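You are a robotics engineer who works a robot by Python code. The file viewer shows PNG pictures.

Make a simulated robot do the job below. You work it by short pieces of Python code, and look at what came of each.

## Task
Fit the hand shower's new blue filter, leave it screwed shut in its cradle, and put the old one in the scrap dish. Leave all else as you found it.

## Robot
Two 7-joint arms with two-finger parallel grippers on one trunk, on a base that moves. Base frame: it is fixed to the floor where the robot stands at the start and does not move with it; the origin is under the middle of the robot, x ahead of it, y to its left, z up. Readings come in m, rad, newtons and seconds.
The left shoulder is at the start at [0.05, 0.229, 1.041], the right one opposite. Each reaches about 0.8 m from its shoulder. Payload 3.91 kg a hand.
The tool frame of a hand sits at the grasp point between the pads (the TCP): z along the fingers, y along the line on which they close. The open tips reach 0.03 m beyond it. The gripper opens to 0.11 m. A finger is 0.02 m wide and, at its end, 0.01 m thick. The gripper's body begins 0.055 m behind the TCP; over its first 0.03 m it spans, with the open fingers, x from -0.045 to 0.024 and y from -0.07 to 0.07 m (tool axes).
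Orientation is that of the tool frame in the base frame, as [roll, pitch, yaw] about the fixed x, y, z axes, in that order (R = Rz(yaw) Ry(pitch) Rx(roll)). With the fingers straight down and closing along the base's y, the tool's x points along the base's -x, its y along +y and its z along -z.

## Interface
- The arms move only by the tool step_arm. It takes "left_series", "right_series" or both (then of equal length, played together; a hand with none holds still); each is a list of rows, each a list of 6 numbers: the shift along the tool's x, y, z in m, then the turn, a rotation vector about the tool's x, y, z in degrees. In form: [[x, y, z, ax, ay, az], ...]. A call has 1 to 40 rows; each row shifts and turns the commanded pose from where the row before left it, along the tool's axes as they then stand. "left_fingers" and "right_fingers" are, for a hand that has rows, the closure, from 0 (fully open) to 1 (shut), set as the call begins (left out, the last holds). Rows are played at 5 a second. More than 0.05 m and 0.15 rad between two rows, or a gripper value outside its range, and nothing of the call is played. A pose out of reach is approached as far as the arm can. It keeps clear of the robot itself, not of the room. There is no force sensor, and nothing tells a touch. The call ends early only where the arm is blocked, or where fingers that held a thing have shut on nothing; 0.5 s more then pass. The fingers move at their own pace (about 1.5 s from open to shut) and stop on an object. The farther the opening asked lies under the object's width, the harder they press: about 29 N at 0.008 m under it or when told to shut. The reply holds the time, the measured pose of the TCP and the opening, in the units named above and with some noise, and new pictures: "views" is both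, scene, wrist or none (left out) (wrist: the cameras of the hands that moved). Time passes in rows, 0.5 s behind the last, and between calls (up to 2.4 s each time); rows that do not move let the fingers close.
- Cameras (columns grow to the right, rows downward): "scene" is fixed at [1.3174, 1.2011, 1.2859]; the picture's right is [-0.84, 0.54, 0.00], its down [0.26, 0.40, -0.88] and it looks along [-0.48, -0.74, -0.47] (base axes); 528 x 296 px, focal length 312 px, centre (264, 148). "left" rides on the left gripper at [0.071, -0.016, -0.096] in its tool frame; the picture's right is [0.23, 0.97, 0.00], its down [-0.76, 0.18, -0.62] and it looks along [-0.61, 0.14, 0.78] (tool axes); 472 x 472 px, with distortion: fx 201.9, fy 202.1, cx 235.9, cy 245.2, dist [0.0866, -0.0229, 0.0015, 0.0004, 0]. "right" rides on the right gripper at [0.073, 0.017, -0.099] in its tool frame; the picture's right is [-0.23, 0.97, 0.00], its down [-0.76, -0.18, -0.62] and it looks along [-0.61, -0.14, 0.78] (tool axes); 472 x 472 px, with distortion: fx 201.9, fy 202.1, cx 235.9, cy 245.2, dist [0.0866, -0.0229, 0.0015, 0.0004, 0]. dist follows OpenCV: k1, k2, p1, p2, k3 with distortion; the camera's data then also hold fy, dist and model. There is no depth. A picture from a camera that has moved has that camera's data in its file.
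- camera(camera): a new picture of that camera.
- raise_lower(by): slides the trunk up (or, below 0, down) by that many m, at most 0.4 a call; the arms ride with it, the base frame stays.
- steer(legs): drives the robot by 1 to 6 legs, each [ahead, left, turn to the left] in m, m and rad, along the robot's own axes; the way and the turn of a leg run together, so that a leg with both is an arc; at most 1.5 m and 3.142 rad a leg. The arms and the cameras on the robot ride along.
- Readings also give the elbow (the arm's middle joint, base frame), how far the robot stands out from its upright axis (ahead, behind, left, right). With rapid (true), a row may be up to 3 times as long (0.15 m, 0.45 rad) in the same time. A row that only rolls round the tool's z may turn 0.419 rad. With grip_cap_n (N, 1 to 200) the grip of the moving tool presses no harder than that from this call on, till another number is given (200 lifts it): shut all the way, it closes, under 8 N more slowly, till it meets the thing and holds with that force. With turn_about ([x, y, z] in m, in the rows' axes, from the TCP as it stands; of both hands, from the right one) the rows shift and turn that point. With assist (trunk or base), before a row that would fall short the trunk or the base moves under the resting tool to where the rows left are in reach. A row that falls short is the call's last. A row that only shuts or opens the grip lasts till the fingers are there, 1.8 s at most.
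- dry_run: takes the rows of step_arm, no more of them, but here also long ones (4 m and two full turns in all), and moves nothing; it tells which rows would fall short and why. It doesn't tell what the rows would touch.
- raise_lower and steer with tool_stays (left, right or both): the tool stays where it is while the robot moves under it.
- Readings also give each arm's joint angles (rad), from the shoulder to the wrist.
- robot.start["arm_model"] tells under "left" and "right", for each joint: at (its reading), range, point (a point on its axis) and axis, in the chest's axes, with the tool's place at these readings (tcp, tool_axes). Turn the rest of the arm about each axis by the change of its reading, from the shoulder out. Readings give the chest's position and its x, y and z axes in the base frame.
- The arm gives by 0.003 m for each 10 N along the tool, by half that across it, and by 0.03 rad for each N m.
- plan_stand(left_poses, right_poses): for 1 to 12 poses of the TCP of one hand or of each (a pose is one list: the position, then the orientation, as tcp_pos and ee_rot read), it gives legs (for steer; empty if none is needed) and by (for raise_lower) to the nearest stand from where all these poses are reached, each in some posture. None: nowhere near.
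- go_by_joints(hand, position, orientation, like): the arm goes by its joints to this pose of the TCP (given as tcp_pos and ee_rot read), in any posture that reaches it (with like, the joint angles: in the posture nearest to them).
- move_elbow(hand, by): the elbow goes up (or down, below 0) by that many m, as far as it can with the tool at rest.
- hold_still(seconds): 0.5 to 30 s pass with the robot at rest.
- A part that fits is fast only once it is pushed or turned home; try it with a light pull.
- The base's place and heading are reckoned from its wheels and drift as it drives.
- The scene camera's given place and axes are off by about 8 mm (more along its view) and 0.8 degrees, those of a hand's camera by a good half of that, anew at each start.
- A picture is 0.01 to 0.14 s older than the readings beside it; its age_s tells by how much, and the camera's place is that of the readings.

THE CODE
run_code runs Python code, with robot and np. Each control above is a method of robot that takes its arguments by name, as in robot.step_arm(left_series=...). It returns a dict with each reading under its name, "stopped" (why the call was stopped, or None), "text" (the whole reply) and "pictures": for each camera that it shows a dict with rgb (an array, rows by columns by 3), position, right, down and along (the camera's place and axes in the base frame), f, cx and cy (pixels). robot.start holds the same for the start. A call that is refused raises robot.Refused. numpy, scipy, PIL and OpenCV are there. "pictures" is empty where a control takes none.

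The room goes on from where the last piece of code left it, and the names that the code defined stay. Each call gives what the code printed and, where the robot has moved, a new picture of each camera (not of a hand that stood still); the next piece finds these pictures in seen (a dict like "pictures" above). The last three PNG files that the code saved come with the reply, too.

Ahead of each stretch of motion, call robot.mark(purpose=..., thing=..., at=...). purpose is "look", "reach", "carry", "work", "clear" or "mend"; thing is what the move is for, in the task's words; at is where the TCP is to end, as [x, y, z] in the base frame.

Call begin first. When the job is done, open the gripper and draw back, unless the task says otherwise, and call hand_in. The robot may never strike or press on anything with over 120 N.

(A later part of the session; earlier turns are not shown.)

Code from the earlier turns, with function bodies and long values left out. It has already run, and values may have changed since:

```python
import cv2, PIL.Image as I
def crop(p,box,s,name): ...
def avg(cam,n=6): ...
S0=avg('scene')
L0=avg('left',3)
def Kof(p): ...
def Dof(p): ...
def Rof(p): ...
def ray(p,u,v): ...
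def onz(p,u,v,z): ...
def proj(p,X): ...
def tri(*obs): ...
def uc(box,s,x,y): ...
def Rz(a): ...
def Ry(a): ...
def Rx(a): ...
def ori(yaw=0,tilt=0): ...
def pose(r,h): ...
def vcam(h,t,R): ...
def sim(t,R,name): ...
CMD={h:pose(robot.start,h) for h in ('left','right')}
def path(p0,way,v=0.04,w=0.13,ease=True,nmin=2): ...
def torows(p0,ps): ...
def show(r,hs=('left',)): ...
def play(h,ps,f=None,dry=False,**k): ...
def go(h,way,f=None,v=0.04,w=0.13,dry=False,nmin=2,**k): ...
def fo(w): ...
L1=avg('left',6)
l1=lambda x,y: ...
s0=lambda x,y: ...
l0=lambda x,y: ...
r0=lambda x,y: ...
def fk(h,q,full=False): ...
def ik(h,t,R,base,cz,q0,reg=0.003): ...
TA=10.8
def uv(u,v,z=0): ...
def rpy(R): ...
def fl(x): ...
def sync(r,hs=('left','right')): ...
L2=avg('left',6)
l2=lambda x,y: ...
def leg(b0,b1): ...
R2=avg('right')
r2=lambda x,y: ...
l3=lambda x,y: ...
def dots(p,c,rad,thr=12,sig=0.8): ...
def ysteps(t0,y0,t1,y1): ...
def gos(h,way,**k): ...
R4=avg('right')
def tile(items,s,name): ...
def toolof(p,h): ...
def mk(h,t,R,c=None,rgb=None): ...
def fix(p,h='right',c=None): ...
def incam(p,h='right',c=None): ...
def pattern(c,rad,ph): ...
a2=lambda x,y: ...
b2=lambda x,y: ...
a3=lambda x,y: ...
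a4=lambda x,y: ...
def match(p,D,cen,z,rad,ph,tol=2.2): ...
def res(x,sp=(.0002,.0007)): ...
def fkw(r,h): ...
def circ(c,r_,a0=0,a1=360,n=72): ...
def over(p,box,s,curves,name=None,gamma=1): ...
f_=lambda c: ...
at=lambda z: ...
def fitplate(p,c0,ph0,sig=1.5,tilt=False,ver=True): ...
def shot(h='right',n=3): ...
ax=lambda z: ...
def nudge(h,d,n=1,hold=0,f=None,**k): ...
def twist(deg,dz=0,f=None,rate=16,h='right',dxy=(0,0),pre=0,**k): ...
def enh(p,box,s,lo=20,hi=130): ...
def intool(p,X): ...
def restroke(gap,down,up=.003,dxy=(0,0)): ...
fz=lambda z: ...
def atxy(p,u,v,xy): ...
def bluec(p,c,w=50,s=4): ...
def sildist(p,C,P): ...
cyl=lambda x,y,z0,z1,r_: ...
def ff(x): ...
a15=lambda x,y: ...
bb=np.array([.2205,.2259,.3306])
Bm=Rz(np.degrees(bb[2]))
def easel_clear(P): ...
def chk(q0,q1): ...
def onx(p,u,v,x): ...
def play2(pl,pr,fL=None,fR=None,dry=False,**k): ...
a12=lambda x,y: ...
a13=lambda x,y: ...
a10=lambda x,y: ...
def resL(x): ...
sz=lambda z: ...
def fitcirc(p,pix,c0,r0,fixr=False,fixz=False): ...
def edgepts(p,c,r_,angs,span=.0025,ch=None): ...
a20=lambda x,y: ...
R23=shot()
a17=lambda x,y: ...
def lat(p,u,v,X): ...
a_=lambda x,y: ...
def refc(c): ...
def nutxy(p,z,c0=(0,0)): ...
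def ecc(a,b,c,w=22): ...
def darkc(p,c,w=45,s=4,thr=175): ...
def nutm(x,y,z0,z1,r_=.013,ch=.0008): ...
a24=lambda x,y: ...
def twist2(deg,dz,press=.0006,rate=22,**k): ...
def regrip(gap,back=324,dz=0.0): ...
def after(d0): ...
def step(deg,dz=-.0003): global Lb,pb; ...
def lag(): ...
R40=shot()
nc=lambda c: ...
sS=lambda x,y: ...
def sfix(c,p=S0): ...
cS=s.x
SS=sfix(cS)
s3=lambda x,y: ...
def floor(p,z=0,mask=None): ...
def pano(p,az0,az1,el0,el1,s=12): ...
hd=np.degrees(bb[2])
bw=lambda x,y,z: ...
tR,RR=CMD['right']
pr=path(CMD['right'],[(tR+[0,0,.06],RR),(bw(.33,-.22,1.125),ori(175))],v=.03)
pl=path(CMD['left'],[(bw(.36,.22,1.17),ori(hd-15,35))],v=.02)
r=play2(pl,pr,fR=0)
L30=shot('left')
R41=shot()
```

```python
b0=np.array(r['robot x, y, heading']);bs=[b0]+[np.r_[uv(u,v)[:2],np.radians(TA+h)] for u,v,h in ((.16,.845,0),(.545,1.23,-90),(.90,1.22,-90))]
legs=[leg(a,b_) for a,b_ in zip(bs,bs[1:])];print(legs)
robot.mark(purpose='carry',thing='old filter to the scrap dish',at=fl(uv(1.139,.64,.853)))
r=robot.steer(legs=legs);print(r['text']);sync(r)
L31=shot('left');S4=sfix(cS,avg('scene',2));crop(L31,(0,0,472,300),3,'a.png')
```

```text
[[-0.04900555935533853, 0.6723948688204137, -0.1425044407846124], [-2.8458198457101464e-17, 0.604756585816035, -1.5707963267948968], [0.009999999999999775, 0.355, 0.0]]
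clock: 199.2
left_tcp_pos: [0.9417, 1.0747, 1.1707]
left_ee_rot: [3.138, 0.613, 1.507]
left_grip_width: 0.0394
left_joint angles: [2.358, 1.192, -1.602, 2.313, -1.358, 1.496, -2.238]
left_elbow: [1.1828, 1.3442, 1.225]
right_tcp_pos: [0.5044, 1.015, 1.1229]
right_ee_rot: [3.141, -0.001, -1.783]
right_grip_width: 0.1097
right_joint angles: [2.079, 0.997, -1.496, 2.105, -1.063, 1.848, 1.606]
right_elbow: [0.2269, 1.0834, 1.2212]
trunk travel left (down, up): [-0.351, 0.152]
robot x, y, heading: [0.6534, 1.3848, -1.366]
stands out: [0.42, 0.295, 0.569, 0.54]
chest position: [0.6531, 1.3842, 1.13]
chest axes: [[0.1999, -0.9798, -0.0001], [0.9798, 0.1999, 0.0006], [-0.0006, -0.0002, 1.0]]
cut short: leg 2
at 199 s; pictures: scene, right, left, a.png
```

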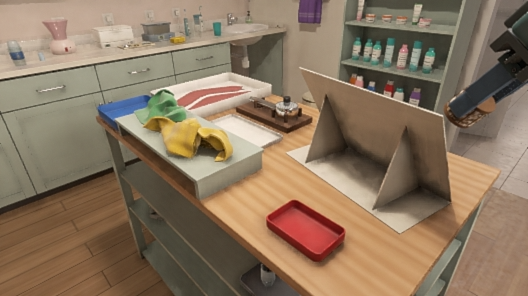

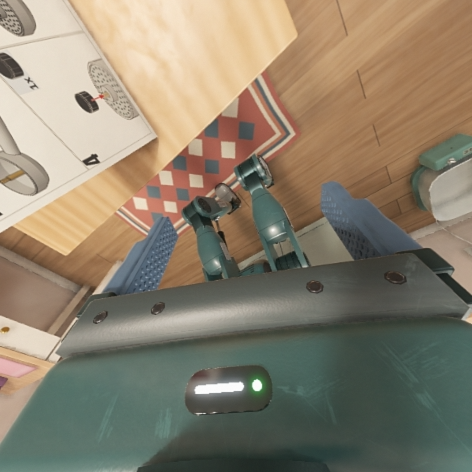

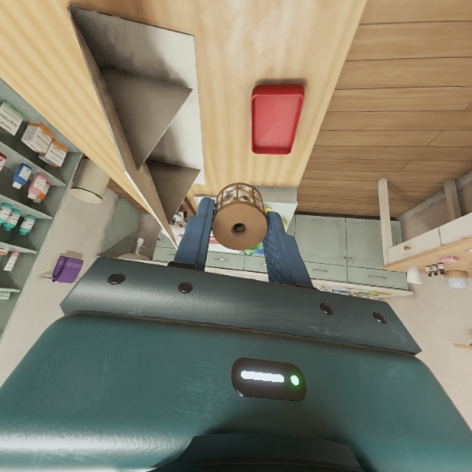

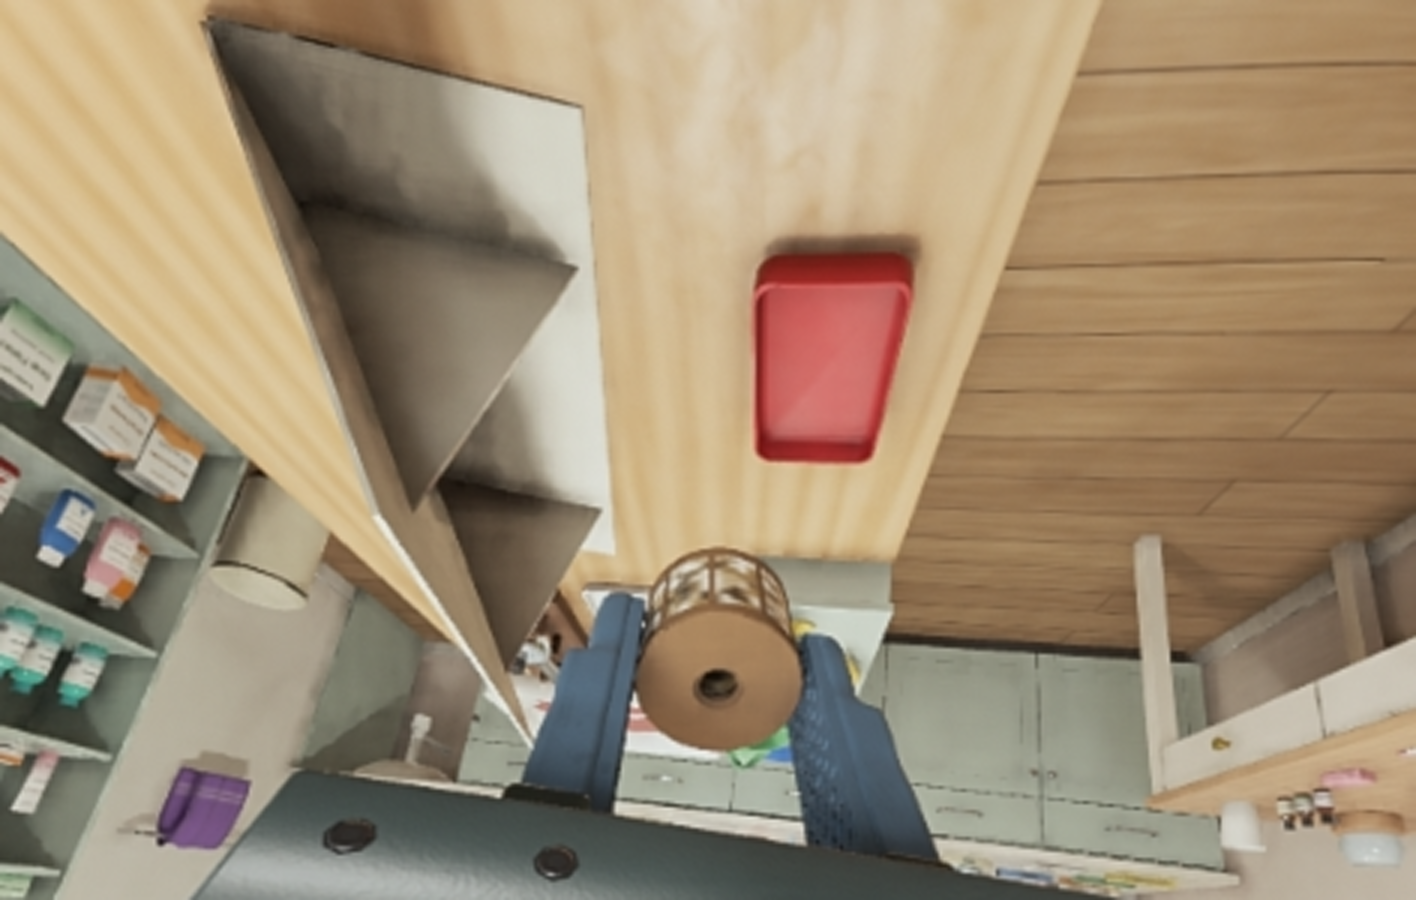

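```python
a31=lambda x,y:uc((0,0),3,x,y)
DC=np.array([onz(L31,*a31(*q_),.826) for q_ in ((754,281),(916,280),(872,463),(757,462))]);print(DC,DC.mean(0))
print('bottom',onz(L31,*a31(838,253),.798),'easel',onz(L31,*a31(582,106),.8),onz(L31,*a31(614,552),.8),onz(L31,*a31(378,516),1.07))
dc=DC.mean(0)[:2]+uv(0,.012)[:2];print(dc)
tl,RL=CMD['left'];yw=TA-90
WD=[((*(dc+uv(0,.03)[:2]),.96),ori(yw,4)),((*dc,.91),ori(yw)),((*dc,.872),ori(yw))]
print(go('left',WD,dry=True,v=.028))
b1=np.array([.6531,1.3842,-1.3695]);print(ik('left',(*dc,.85),ori(yw),b1,1.13,np.array(r['left_joint angles'])))
print(fitcirc(incam(L31,'left'),edgepts(incam(L31,'left'),(-.001,0,.014),.02,np.arange(130,235,6)),(-.001,0,.014),.02,fixz=True))
```

```text
[[0.9461 0.9059 0.826 ]
 [1.0418 0.926  0.826 ]
 [1.0733 0.7812 0.826 ]
 [0.9788 0.7584 0.826 ]] [1.01   0.8429 0.826 ]
bottom [0.996  0.9121 0.798 ] easel [0.839 0.954 0.8  ] [0.8441 0.5385 0.8   ] [0.8029 0.9636 1.07  ]
[1.0077 0.8547]
every row is in reach
(array([ 1.5466,  0.523 , -1.8586,  1.0539, -1.438 ,  1.3002, -2.6384]), np.float64(0.0), np.float64(0.0))
(array([0.0013, 0.001 , 0.014 , 0.022 ]), np.float64(0.4556205884967962))
at 199 s; pictures: scene
```

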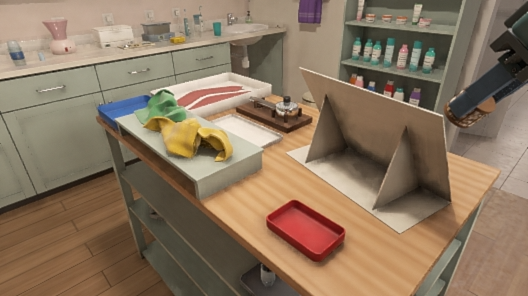

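```python
WD[-1]=((*dc,.862),ori(yw))
r=gos('left',WD,v=.026)
L32=shot('left');S5=sfix(cS,avg('scene',3));print(L32['tool'][0])
over(L32,(120,80,360,290),5,[DC],'a.png');crop(S5,(250,150,370,275),8,'b.png')
```

```text
t 203.1 stopped None
left [1.0073 0.8551 0.8592] err mm [-0.4234  0.4276 -2.8   ] rot err [-0.25  0.1   0.04] w 0.0394 q [1.583, 0.524, -1.899, 1.066, -1.401, 1.292, -2.639] elb [1.0802, 1.1374, 1.1282]
[1.0077 0.8528 0.8601]
at 203 s; pictures: scene, left, a.png, b.png
```

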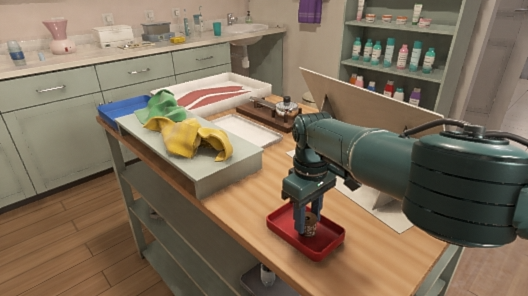

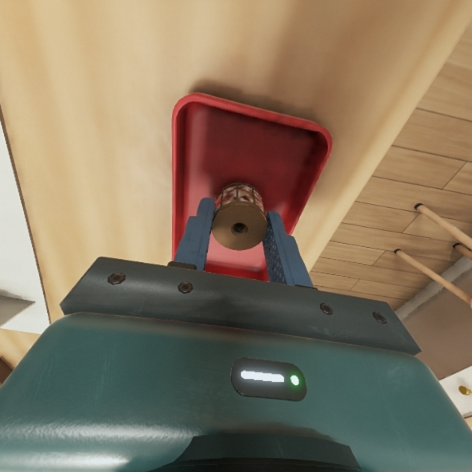

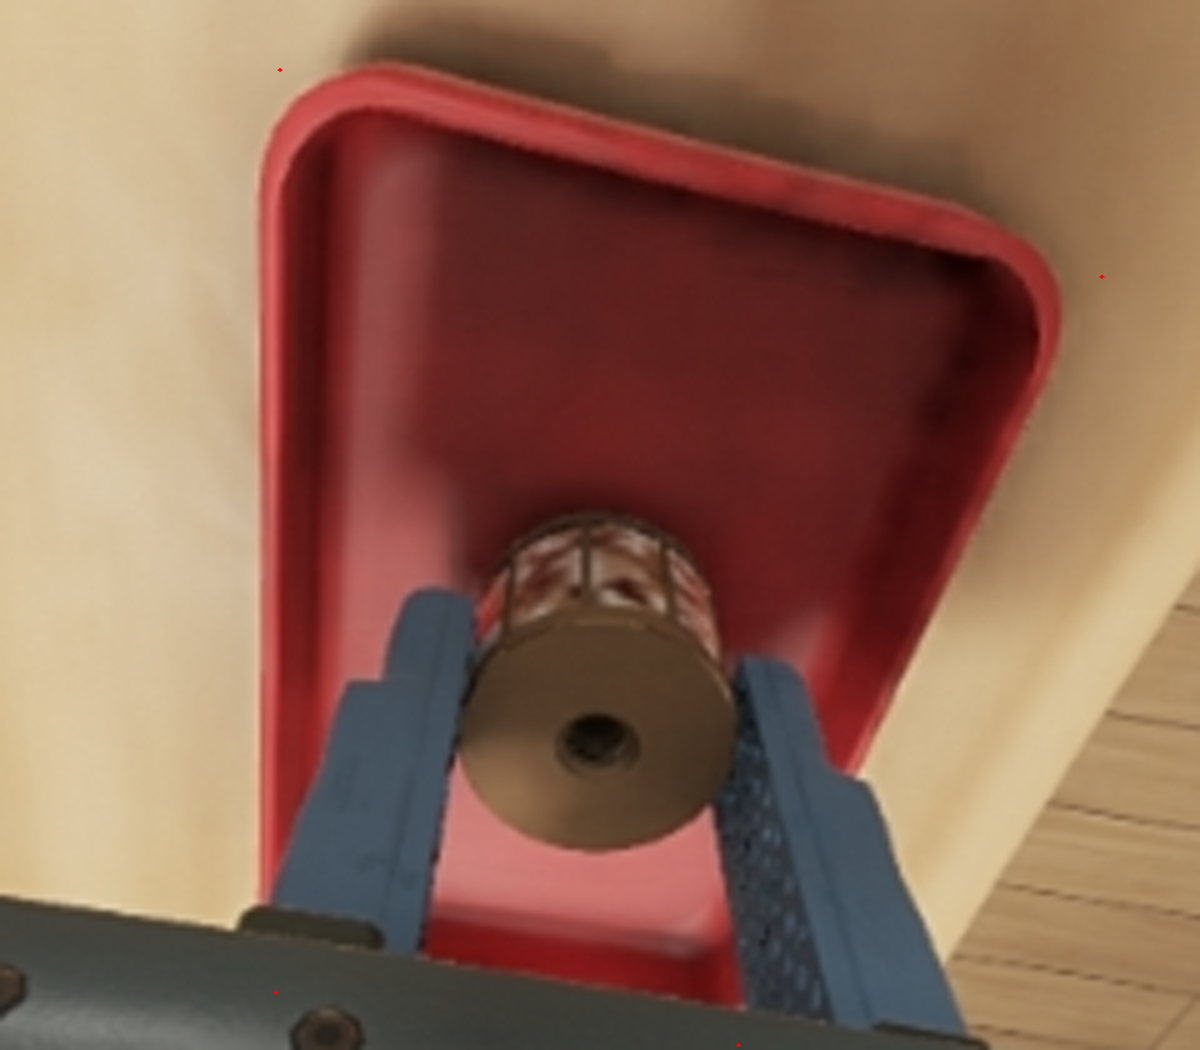

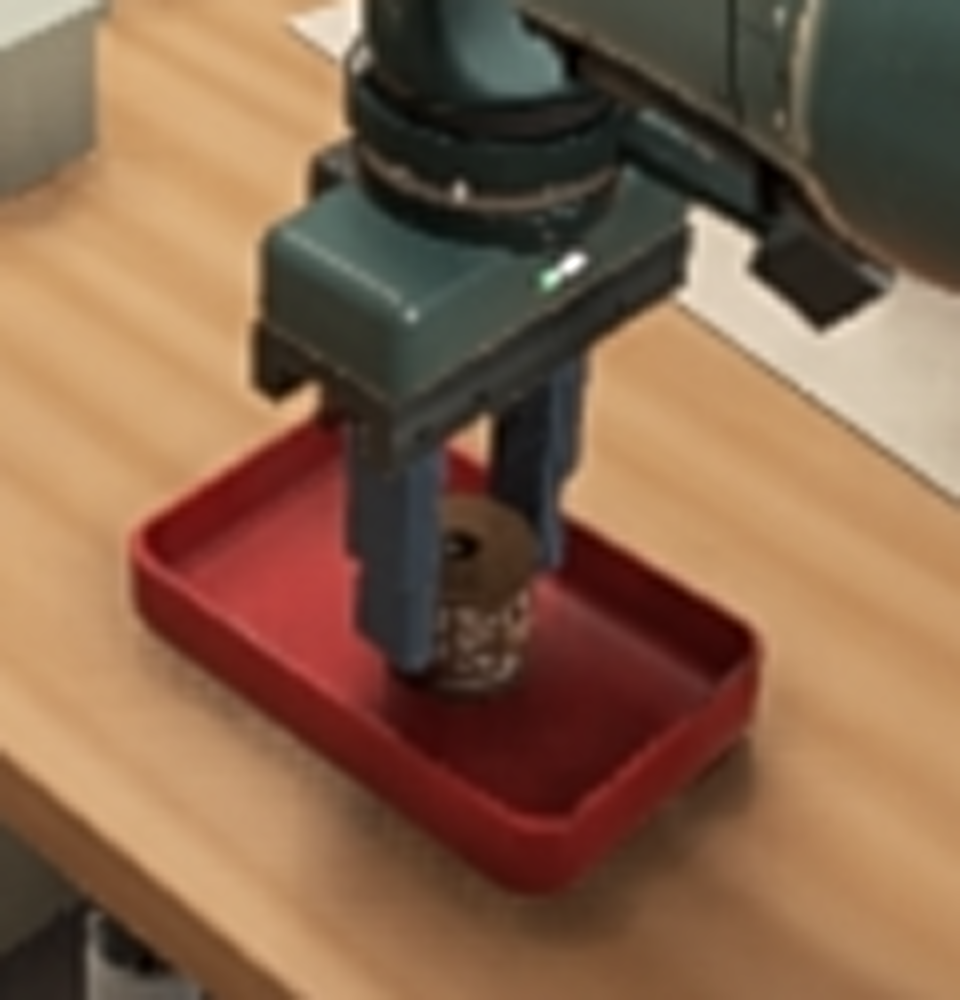

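```python
r=gos('left',[(CMD['left'][0]+[0,0,-.0097],ori(yw))],v=.005)
robot.mark(purpose='clear',thing='old filter',at=fl([*(dc+uv(0,.17)[:2]),1.06]))
r=nudge('left',(0,0,0),1,f=fo(.056),grip_cap_n=200)
assert r['left_grip_width']>.05
t=CMD['left'][0]
r=gos('left',[(t+[0,0,.05],ori(yw))],v=.025)
r=gos('left',[((*(dc+uv(0,.17)[:2]),1.06),ori(yw,12))],v=.035,f=0)
print(r['text'])
S6=avg('scene');L33=shot('left')
I.fromarray(np.vstack([cv2.resize(q_['rgb'][55:285,80:510],None,fx=3,fy=3,interpolation=cv2.INTER_CUBIC) for q_ in (S0,S6)])).save('a.png')
tile([(S0,(230,85,320,140)),(S6,(230,85,320,140))],8,'b.png')
```

```text
t 204.2 stopped None
left [1.0077 0.8561 0.8514] err mm [-0.0234  1.4276 -0.9   ] rot err [-0.14  0.12  0.04] w 0.0394 q [1.567, 0.524, -1.901, 1.066, -1.407, 1.278, -2.635] elb [1.0781, 1.1375, 1.1254]
t 205.0 stopped None
left [1.0077 0.8561 0.8513] err mm [-0.0234  1.4276 -1.    ] rot err [-0.14  0.12  0.04] w 0.0562 q [1.567, 0.524, -1.901, 1.066, -1.407, 1.276, -2.635] elb [1.0781, 1.1375, 1.1254]
t 206.3 stopped None
left [1.0082 0.8554 0.9   ] err mm [ 0.4766  0.7276 -2.3   ] rot err [-0.25  0.1   0.04] w 0.0562 q [1.656, 0.539, -1.895, 1.1, -1.374, 1.351, -2.628] elb [1.0823, 1.1406, 1.1488]
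t 208.6 stopped None
left [0.9767 1.0223 1.059 ] err mm [ 0.8314  0.6388 -1.    ] rot err [-0.08  0.25  0.04] w 0.1095 q [2.121, 1.035, -1.827, 2.056, -1.398, 1.52, -2.157] elb [1.1693, 1.282, 1.2159]
clock: 208.6
left_tcp_pos: [0.9767, 1.0223, 1.059]
left_ee_rot: [-3.137, 0.21, 1.761]
left_grip_width: 0.1095
left_joint angles: [2.121, 1.035, -1.827, 2.056, -1.398, 1.52, -2.157]
left_elbow: [1.1693, 1.282, 1.2159]
right_tcp_pos: [0.5057, 1.015, 1.1234]
right_ee_rot: [3.141, -0.001, -1.783]
right_grip_width: 0.1097
right_joint angles: [2.08, 0.997, -1.496, 2.103, -1.061, 1.85, 1.604]
right_elbow: [0.2299, 1.0792, 1.2206]
left joints allow a turn about the tool's z of: [0.873, -5.236]
trunk travel left (down, up): [-0.351, 0.152]
robot x, y, heading: [0.6536, 1.3849, -1.366]
stands out: [0.451, 0.295, 0.551, 0.539]
chest position: [0.6555, 1.3856, 1.1301]
chest axes: [[0.1999, -0.9798, -0.0001], [0.9798, 0.1999, 0.0], [0.0, -0.0001, 1.0]]
at 209 s; pictures: scene, left, a.png, b.png
```

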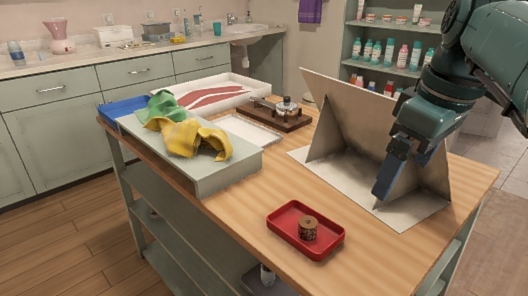

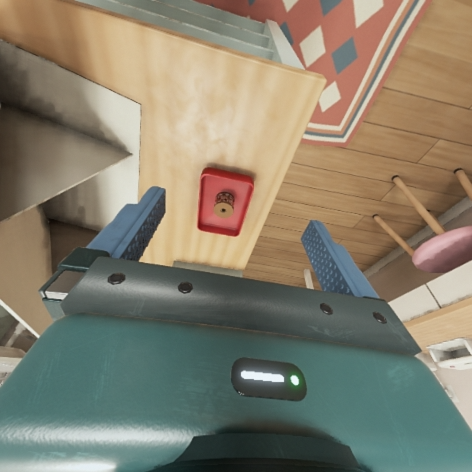

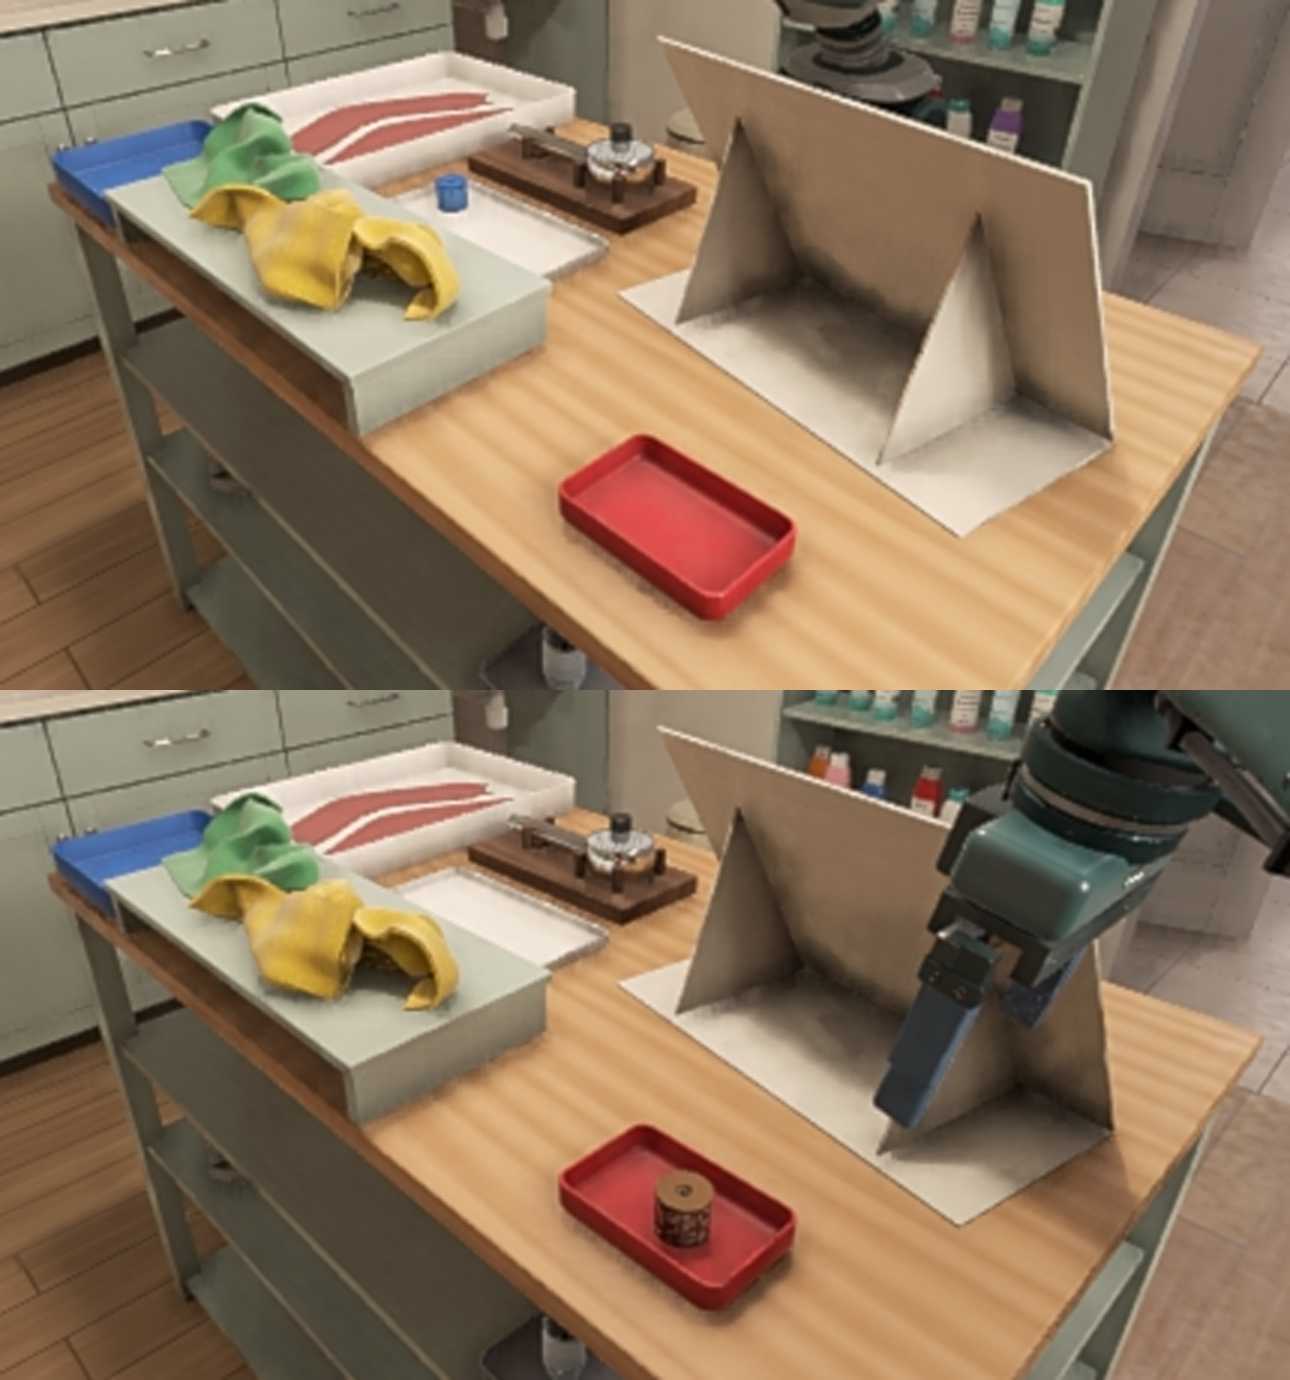

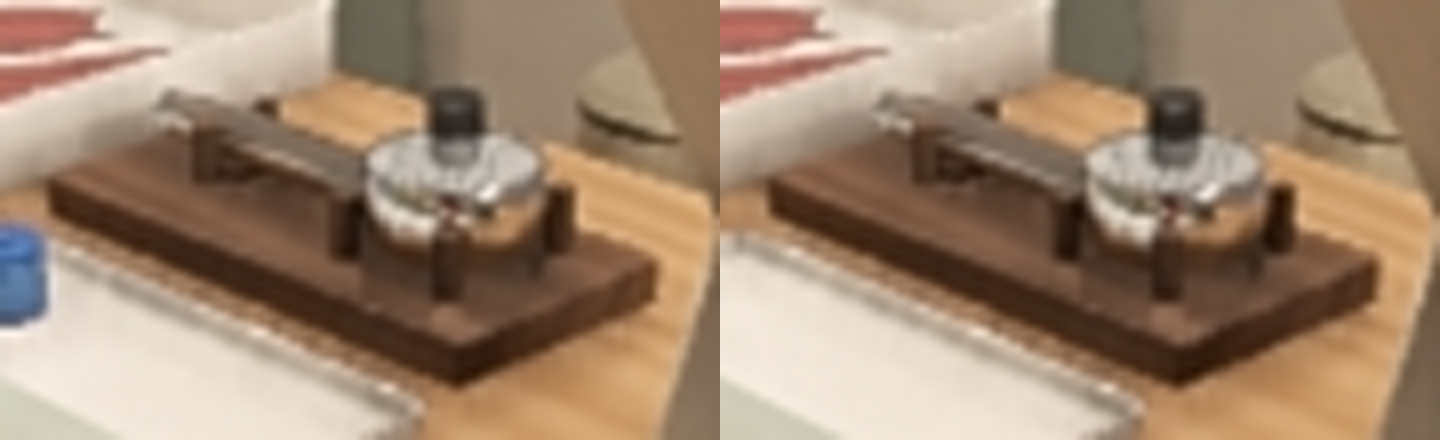

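Request:
hand_in()

```text
Handed in.
```

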